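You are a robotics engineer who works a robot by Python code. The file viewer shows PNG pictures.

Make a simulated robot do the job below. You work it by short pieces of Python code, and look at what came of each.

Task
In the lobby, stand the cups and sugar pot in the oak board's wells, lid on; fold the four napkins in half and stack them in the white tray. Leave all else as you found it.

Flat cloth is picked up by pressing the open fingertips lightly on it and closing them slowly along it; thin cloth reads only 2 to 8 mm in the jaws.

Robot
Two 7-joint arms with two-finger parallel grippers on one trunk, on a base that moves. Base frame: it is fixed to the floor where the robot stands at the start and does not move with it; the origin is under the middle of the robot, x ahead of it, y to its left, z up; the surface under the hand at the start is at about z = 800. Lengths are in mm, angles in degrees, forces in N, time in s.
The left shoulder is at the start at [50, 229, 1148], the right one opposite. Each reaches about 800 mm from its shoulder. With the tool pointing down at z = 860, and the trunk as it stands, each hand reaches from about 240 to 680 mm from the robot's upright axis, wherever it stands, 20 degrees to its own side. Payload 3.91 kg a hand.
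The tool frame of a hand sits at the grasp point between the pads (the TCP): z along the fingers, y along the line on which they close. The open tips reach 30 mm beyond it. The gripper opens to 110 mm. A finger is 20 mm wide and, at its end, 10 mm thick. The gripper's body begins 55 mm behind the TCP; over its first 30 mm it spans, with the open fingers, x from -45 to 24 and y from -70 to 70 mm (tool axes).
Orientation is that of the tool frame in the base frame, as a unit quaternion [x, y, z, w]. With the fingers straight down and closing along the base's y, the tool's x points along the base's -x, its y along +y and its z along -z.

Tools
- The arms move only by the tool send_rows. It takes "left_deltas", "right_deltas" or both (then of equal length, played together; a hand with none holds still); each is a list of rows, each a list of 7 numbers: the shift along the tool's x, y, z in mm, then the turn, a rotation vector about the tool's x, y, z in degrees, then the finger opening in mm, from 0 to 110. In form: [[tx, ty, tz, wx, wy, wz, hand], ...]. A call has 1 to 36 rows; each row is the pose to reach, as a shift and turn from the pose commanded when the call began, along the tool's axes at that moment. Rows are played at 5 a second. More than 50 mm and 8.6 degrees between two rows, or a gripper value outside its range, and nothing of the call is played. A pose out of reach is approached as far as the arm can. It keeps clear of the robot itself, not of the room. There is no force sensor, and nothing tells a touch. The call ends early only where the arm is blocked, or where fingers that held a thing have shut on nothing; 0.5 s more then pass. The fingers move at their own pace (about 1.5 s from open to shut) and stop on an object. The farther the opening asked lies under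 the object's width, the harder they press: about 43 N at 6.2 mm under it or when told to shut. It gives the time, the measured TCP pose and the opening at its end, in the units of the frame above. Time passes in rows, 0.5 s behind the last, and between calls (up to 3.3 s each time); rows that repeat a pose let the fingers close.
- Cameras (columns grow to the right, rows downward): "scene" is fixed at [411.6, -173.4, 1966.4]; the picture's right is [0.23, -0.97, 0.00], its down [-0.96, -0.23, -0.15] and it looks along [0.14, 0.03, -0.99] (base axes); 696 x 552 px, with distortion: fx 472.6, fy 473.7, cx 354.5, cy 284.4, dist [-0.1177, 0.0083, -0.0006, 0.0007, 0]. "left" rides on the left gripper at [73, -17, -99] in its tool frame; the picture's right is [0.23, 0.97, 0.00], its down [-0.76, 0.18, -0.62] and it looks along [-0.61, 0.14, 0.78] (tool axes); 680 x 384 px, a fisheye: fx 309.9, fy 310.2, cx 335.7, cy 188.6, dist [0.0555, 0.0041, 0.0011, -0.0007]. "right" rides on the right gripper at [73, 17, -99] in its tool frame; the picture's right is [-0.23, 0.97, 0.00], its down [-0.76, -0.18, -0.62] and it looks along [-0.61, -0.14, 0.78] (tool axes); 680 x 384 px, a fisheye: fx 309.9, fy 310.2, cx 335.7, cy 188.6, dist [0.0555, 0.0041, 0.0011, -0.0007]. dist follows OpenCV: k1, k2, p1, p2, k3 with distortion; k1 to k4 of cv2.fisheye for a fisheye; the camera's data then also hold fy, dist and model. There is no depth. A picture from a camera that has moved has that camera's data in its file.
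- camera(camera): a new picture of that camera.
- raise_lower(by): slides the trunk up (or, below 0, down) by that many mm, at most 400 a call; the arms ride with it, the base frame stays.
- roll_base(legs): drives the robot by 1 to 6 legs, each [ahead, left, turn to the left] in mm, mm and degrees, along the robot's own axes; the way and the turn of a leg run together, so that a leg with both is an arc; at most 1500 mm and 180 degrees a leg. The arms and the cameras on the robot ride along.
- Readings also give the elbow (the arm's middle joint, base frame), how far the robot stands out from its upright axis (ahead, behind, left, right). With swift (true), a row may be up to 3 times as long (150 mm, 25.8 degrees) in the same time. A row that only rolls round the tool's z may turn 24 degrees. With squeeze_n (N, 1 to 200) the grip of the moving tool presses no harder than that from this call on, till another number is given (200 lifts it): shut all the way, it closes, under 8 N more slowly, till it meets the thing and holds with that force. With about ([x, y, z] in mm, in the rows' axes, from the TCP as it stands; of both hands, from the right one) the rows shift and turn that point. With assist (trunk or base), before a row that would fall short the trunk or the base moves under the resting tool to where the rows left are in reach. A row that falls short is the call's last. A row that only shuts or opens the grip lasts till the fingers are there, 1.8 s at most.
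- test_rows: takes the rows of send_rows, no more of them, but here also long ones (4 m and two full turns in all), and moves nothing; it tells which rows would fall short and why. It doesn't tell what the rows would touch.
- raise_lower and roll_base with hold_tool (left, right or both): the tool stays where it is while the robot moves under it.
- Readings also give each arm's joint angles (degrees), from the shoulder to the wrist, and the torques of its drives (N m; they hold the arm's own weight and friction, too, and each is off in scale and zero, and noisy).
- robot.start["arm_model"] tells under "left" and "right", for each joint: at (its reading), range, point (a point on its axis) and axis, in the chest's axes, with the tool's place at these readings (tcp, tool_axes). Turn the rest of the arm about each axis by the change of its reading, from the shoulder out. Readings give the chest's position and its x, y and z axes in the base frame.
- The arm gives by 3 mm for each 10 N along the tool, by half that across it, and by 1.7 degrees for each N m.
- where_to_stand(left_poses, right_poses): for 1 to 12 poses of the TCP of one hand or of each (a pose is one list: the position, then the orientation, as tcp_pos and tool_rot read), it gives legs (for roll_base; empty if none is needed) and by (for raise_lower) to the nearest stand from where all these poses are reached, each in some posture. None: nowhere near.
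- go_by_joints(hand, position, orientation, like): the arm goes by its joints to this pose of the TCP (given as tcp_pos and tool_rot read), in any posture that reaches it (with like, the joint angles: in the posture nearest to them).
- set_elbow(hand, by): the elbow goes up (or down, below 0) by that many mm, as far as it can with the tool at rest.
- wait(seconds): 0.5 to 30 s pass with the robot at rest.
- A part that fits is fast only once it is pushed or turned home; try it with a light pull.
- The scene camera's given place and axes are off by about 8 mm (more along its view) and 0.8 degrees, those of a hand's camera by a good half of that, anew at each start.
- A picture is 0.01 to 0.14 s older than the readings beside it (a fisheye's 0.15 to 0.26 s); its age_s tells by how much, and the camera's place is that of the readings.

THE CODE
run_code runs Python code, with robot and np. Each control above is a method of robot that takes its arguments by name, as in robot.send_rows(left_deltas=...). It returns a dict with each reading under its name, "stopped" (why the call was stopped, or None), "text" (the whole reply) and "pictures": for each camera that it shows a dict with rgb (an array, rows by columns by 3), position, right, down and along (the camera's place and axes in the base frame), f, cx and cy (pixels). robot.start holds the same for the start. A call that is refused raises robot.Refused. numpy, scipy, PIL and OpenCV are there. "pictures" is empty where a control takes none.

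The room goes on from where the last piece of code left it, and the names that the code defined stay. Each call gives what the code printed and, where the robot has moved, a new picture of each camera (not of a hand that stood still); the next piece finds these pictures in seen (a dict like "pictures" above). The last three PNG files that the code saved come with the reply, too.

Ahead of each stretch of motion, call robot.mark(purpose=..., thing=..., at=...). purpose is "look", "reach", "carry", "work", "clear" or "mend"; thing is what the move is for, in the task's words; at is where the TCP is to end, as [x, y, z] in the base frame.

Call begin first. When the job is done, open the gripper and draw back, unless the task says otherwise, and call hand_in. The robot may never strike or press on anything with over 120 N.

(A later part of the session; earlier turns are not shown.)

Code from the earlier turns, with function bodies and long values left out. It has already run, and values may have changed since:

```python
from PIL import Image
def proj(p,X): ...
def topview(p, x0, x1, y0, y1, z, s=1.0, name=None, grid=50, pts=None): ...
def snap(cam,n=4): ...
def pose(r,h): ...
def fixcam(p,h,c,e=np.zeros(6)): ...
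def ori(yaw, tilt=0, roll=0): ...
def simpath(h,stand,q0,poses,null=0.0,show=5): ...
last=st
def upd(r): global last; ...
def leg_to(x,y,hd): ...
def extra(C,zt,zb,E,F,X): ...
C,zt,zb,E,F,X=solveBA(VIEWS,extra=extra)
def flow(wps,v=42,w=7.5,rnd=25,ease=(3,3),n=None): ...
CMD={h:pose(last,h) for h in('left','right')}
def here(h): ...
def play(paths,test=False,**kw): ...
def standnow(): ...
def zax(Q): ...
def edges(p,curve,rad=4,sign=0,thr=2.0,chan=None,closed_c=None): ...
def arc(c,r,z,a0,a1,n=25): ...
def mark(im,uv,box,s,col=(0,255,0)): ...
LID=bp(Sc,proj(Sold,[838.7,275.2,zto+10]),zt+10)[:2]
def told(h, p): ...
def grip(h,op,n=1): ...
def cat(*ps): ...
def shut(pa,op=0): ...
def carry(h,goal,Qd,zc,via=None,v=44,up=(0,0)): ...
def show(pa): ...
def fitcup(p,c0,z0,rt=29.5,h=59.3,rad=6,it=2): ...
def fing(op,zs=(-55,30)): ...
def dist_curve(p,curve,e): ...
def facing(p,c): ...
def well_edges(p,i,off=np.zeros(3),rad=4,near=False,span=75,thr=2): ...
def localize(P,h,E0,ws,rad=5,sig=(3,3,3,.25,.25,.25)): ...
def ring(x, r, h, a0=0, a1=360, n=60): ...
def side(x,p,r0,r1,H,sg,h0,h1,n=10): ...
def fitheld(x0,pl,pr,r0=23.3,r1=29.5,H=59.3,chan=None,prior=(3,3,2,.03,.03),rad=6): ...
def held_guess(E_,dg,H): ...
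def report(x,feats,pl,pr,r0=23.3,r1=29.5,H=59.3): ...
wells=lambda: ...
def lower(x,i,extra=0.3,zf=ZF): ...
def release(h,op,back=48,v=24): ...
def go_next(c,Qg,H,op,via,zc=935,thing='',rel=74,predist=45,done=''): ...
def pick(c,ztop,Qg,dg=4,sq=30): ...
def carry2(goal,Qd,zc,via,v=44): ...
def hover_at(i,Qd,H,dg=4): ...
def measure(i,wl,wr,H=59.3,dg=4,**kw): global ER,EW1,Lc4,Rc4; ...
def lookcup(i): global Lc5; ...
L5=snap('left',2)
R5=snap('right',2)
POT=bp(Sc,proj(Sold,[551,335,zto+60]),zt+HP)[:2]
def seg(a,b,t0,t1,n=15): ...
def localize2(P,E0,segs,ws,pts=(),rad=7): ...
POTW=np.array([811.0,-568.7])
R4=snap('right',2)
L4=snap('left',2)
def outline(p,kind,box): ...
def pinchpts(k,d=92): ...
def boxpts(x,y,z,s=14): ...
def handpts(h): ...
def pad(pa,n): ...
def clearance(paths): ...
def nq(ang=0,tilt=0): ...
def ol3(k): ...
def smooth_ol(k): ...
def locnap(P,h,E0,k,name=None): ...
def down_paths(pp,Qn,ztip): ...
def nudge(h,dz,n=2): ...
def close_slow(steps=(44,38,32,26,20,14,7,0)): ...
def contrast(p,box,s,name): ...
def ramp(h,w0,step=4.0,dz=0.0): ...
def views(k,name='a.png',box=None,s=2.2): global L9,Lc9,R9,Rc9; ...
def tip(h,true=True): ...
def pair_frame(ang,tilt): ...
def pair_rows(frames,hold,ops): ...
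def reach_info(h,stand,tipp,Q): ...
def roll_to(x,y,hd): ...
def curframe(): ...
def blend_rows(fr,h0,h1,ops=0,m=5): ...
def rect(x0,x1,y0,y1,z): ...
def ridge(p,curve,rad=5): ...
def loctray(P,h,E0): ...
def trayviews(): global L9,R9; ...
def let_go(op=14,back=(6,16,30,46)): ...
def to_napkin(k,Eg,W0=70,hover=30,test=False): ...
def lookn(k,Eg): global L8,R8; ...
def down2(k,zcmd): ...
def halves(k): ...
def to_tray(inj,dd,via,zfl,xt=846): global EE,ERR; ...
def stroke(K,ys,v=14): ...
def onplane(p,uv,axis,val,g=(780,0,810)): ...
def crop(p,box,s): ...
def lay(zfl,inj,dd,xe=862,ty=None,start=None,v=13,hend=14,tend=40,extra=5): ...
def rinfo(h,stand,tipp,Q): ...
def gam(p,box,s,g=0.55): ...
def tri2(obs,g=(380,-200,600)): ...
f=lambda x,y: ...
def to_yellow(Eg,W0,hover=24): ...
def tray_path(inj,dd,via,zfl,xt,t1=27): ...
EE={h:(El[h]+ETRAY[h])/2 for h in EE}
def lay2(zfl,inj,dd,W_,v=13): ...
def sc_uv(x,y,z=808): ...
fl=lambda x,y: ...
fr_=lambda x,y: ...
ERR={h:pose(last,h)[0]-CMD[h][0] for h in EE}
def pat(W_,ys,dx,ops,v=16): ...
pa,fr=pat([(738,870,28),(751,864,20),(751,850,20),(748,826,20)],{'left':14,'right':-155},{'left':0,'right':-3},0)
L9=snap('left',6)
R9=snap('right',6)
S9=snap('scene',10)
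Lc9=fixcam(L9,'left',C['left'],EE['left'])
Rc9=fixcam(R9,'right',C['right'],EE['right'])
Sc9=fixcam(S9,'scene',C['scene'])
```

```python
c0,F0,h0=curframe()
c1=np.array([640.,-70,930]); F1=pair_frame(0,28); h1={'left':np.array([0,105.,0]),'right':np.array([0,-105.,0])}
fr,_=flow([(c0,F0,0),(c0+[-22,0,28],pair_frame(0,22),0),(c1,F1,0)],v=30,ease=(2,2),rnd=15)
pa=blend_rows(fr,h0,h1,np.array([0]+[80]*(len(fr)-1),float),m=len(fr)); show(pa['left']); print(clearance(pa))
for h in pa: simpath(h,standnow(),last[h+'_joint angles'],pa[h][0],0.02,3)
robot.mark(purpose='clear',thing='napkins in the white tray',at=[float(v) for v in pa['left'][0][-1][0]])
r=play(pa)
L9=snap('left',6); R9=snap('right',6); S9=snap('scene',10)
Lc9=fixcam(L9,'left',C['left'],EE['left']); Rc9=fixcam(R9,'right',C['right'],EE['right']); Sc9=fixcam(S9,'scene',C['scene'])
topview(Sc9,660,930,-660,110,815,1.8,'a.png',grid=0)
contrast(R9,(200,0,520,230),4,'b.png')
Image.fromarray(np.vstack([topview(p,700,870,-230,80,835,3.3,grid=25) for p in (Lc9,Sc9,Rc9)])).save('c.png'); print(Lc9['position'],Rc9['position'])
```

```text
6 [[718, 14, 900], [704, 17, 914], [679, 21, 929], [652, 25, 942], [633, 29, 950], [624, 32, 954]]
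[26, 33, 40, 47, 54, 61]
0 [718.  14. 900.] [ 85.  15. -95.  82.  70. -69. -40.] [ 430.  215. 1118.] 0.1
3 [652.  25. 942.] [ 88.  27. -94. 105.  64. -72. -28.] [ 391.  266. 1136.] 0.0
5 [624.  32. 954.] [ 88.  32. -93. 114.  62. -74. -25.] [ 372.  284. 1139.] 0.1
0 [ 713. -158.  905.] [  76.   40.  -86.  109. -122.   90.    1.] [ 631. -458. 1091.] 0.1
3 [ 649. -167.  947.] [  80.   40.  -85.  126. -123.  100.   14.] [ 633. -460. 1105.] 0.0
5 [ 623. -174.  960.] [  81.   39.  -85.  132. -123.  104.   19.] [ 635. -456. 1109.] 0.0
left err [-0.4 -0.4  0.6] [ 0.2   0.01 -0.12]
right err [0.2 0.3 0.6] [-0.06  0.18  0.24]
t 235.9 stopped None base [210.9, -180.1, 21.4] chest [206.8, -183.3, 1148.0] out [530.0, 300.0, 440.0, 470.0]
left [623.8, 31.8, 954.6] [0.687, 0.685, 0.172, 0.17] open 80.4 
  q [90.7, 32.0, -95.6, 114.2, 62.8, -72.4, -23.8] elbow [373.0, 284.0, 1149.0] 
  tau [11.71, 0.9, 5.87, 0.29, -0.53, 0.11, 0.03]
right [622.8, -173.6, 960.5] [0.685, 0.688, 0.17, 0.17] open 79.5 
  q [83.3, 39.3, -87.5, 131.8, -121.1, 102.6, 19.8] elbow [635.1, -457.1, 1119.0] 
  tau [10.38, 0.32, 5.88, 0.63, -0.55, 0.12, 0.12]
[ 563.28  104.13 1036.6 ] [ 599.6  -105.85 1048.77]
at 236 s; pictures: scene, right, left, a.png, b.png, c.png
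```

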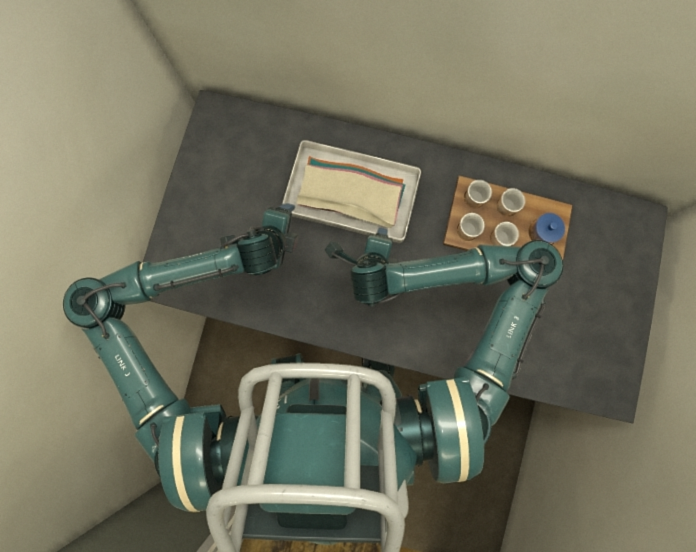

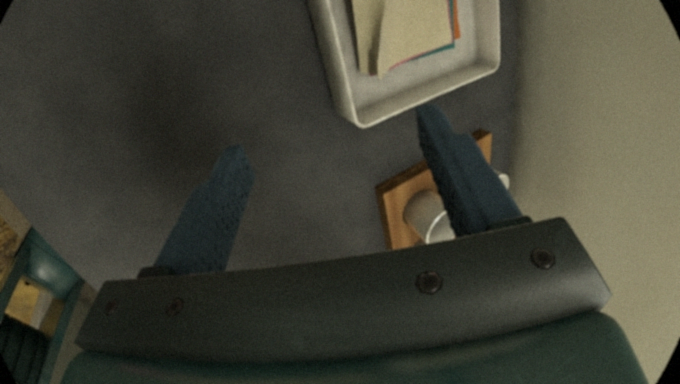

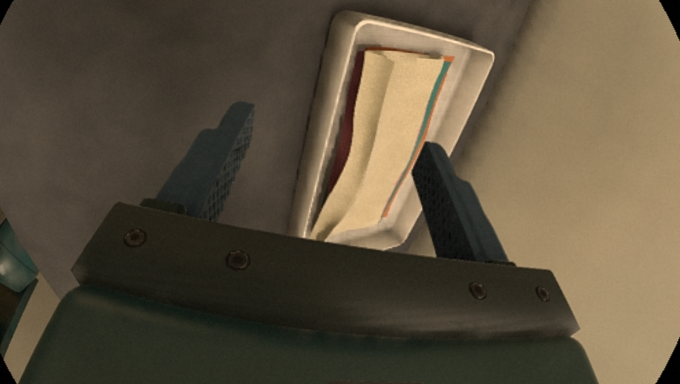

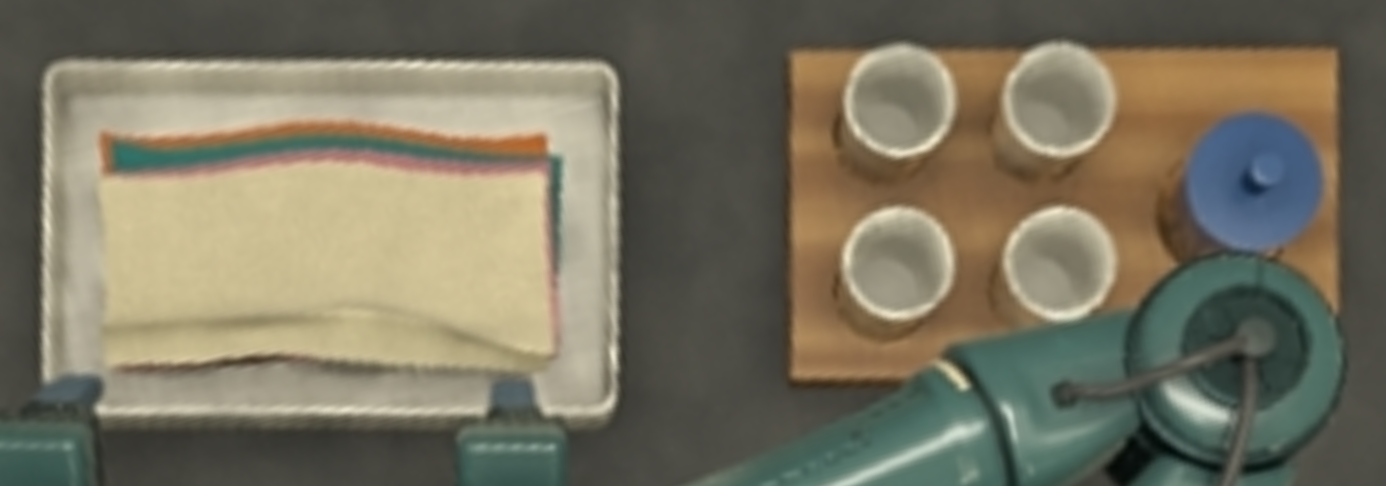

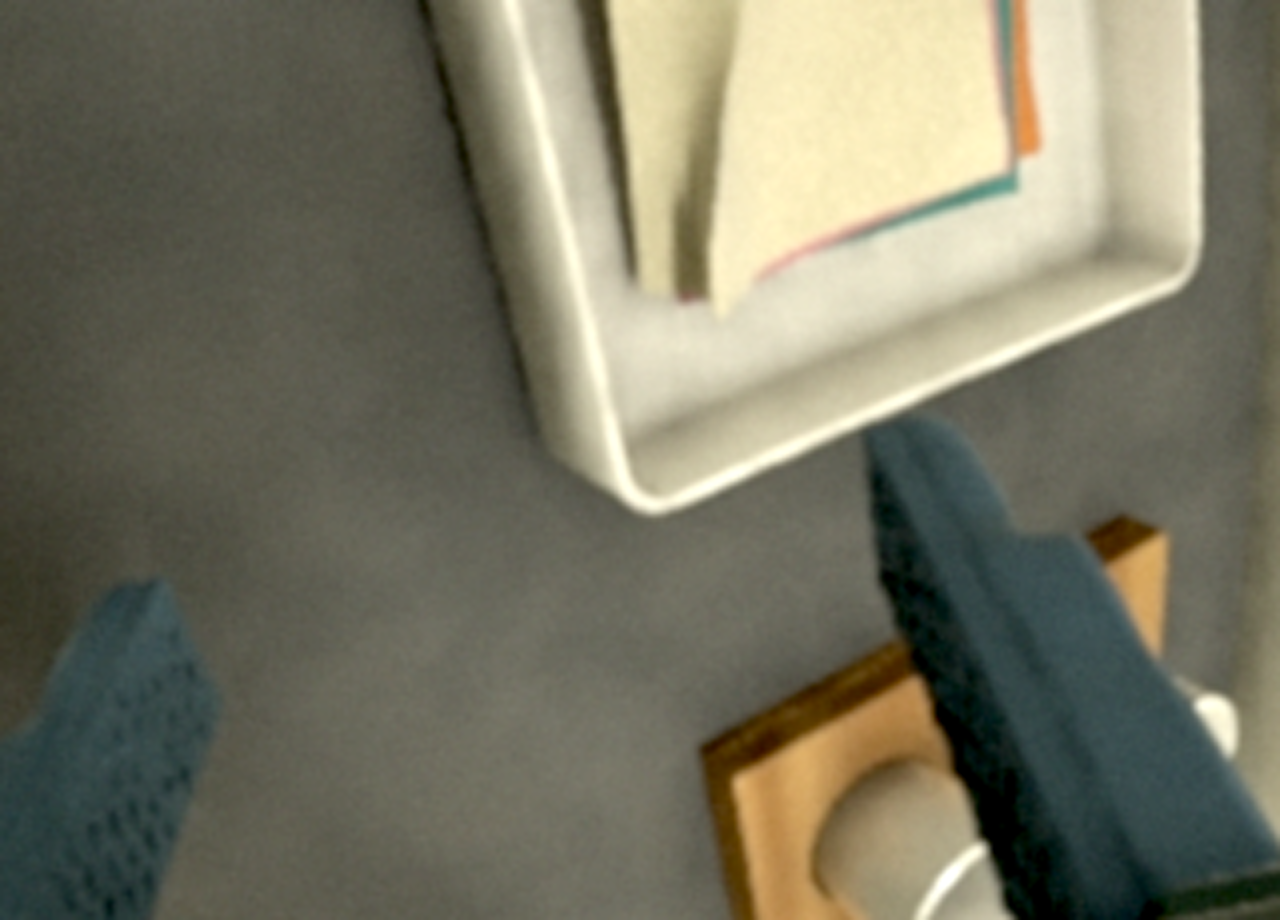

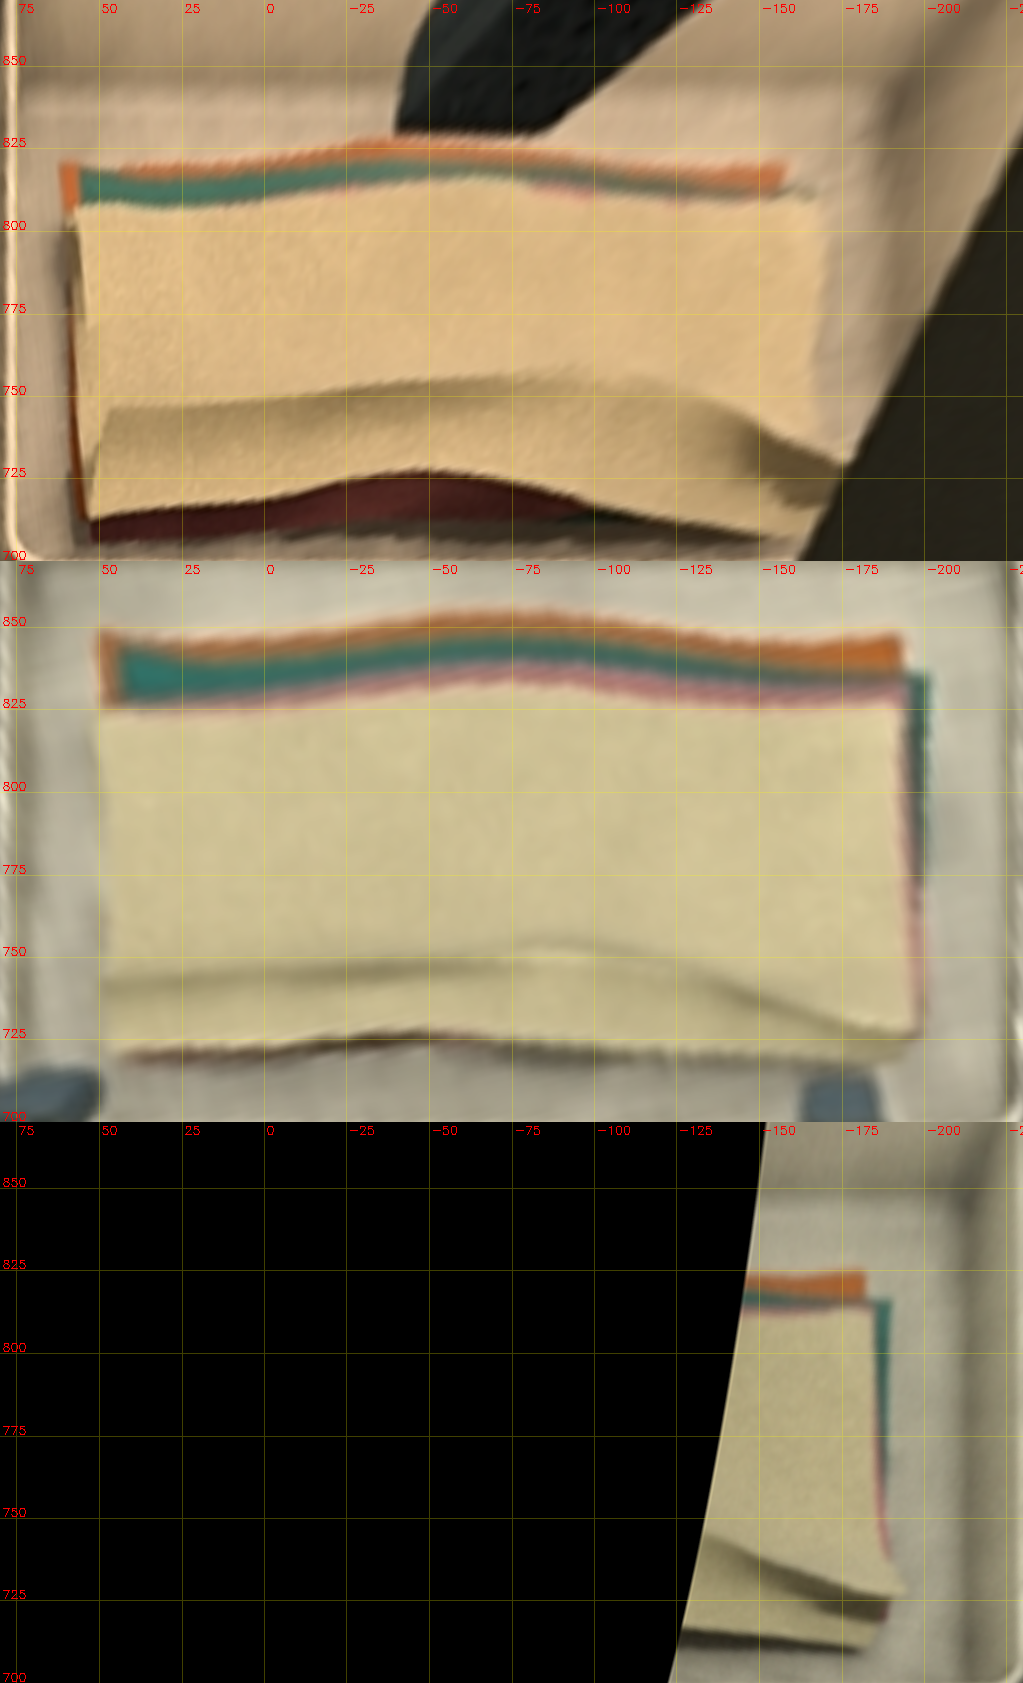

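```python
pics={n:v for n,v in globals().items() if isinstance(v,dict) and 'rgb' in v and 'position' in v}
pot=np.array([830.,-575,860])
for n,p in pics.items():
    uv=proj(p,pot[None])[0]; d=np.linalg.norm(np.array(p['position'])-pot)
    if d<450: print(n,np.round(p['position']),uv.round(),round(d))
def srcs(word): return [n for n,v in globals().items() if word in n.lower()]
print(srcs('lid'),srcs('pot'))
Image.fromarray(np.hstack([gam(robot.start['pictures']['scene'],(430,150,680,400),3,.8),gam(S9,(430,150,680,400),3,.8)])).save('a.png')
Image.fromarray(np.hstack([robot.start['pictures']['scene']['rgb'],S9['rgb'].astype(np.uint8)])).save('b.png')
```

```text
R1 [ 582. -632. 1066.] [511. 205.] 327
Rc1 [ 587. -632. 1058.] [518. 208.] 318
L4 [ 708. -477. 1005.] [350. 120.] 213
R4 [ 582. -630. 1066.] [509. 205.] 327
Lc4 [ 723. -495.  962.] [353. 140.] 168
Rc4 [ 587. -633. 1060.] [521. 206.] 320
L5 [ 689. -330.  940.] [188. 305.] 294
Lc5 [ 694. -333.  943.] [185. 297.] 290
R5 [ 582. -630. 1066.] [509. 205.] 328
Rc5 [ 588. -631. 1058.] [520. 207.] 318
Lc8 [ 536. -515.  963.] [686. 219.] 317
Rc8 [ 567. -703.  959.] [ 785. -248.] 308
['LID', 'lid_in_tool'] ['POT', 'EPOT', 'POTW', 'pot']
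at 236 s; pictures: a.png, b.png
```

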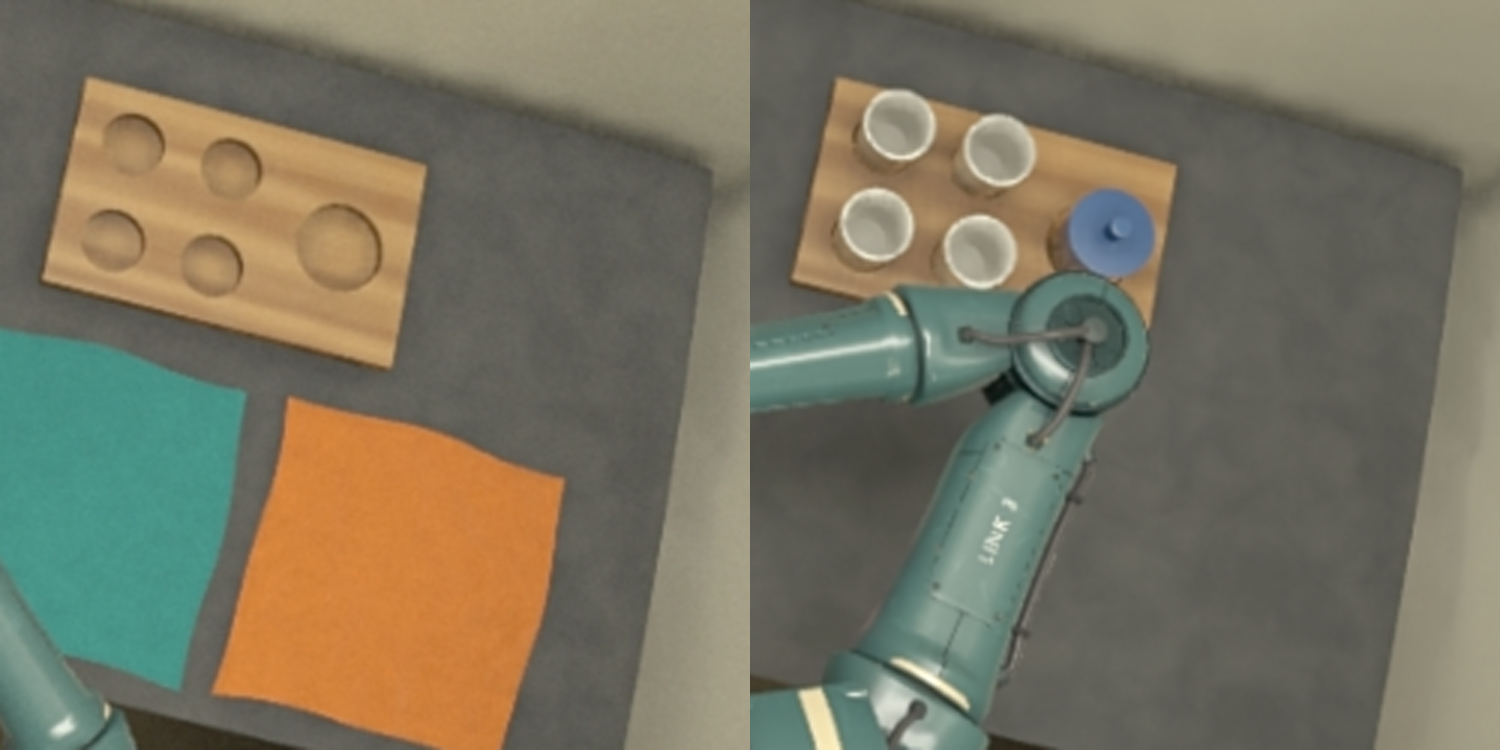

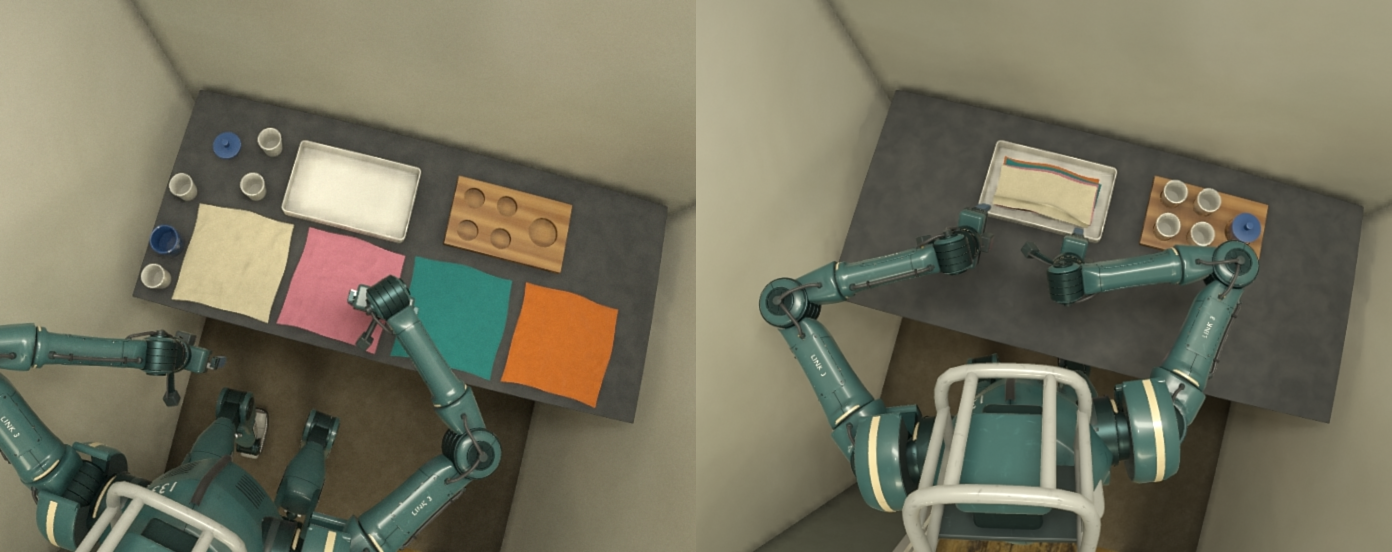

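```python
print(LID,POT,POTW)
Image.fromarray(np.vstack([np.hstack([L4['rgb'],L5['rgb']]),np.hstack([R4['rgb'],R5['rgb']])]).astype(np.uint8)).save('a.png')
Image.fromarray(np.hstack([gam(R4,(430,130,590,290),4,.7),gam(R5,(430,130,590,290),4,.7)])).save('b.png')
```

```text
[837.36 272.74] [551.17 334.79] [ 811.  -568.7]
at 236 s; pictures: a.png, b.png
```

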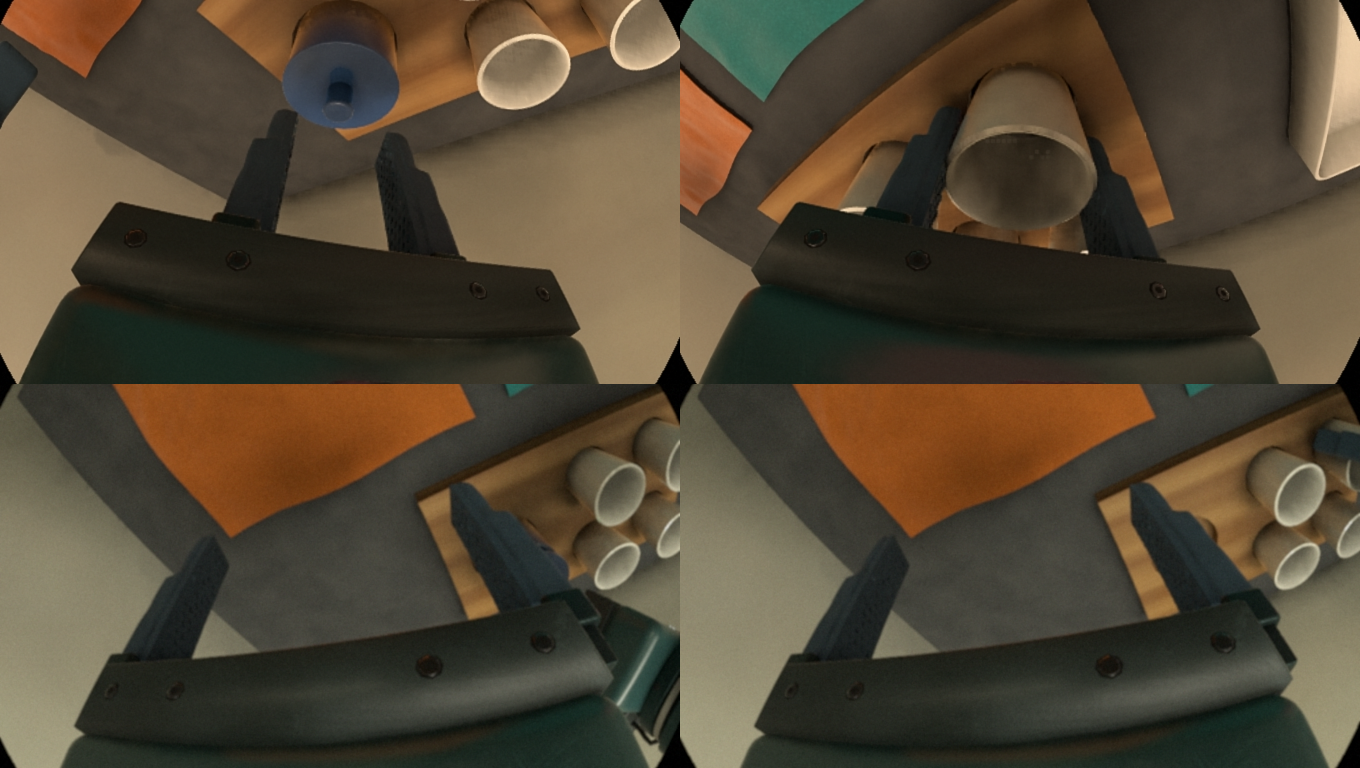

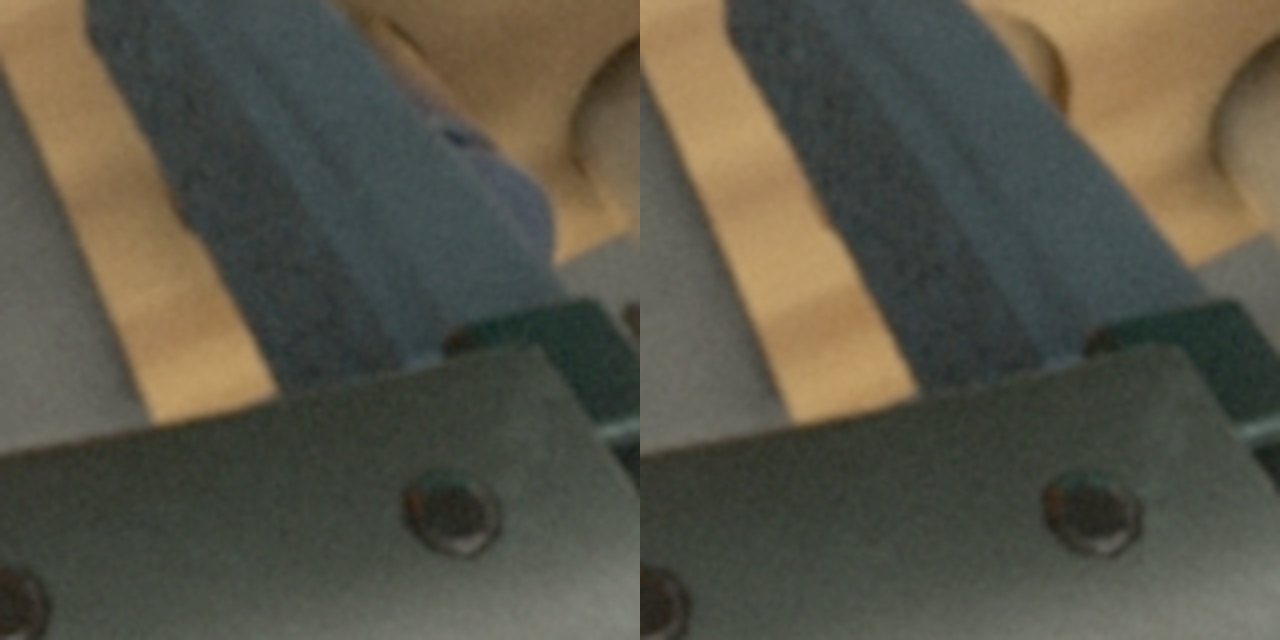

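Request:
hand_in()

```text
Handed in.
```

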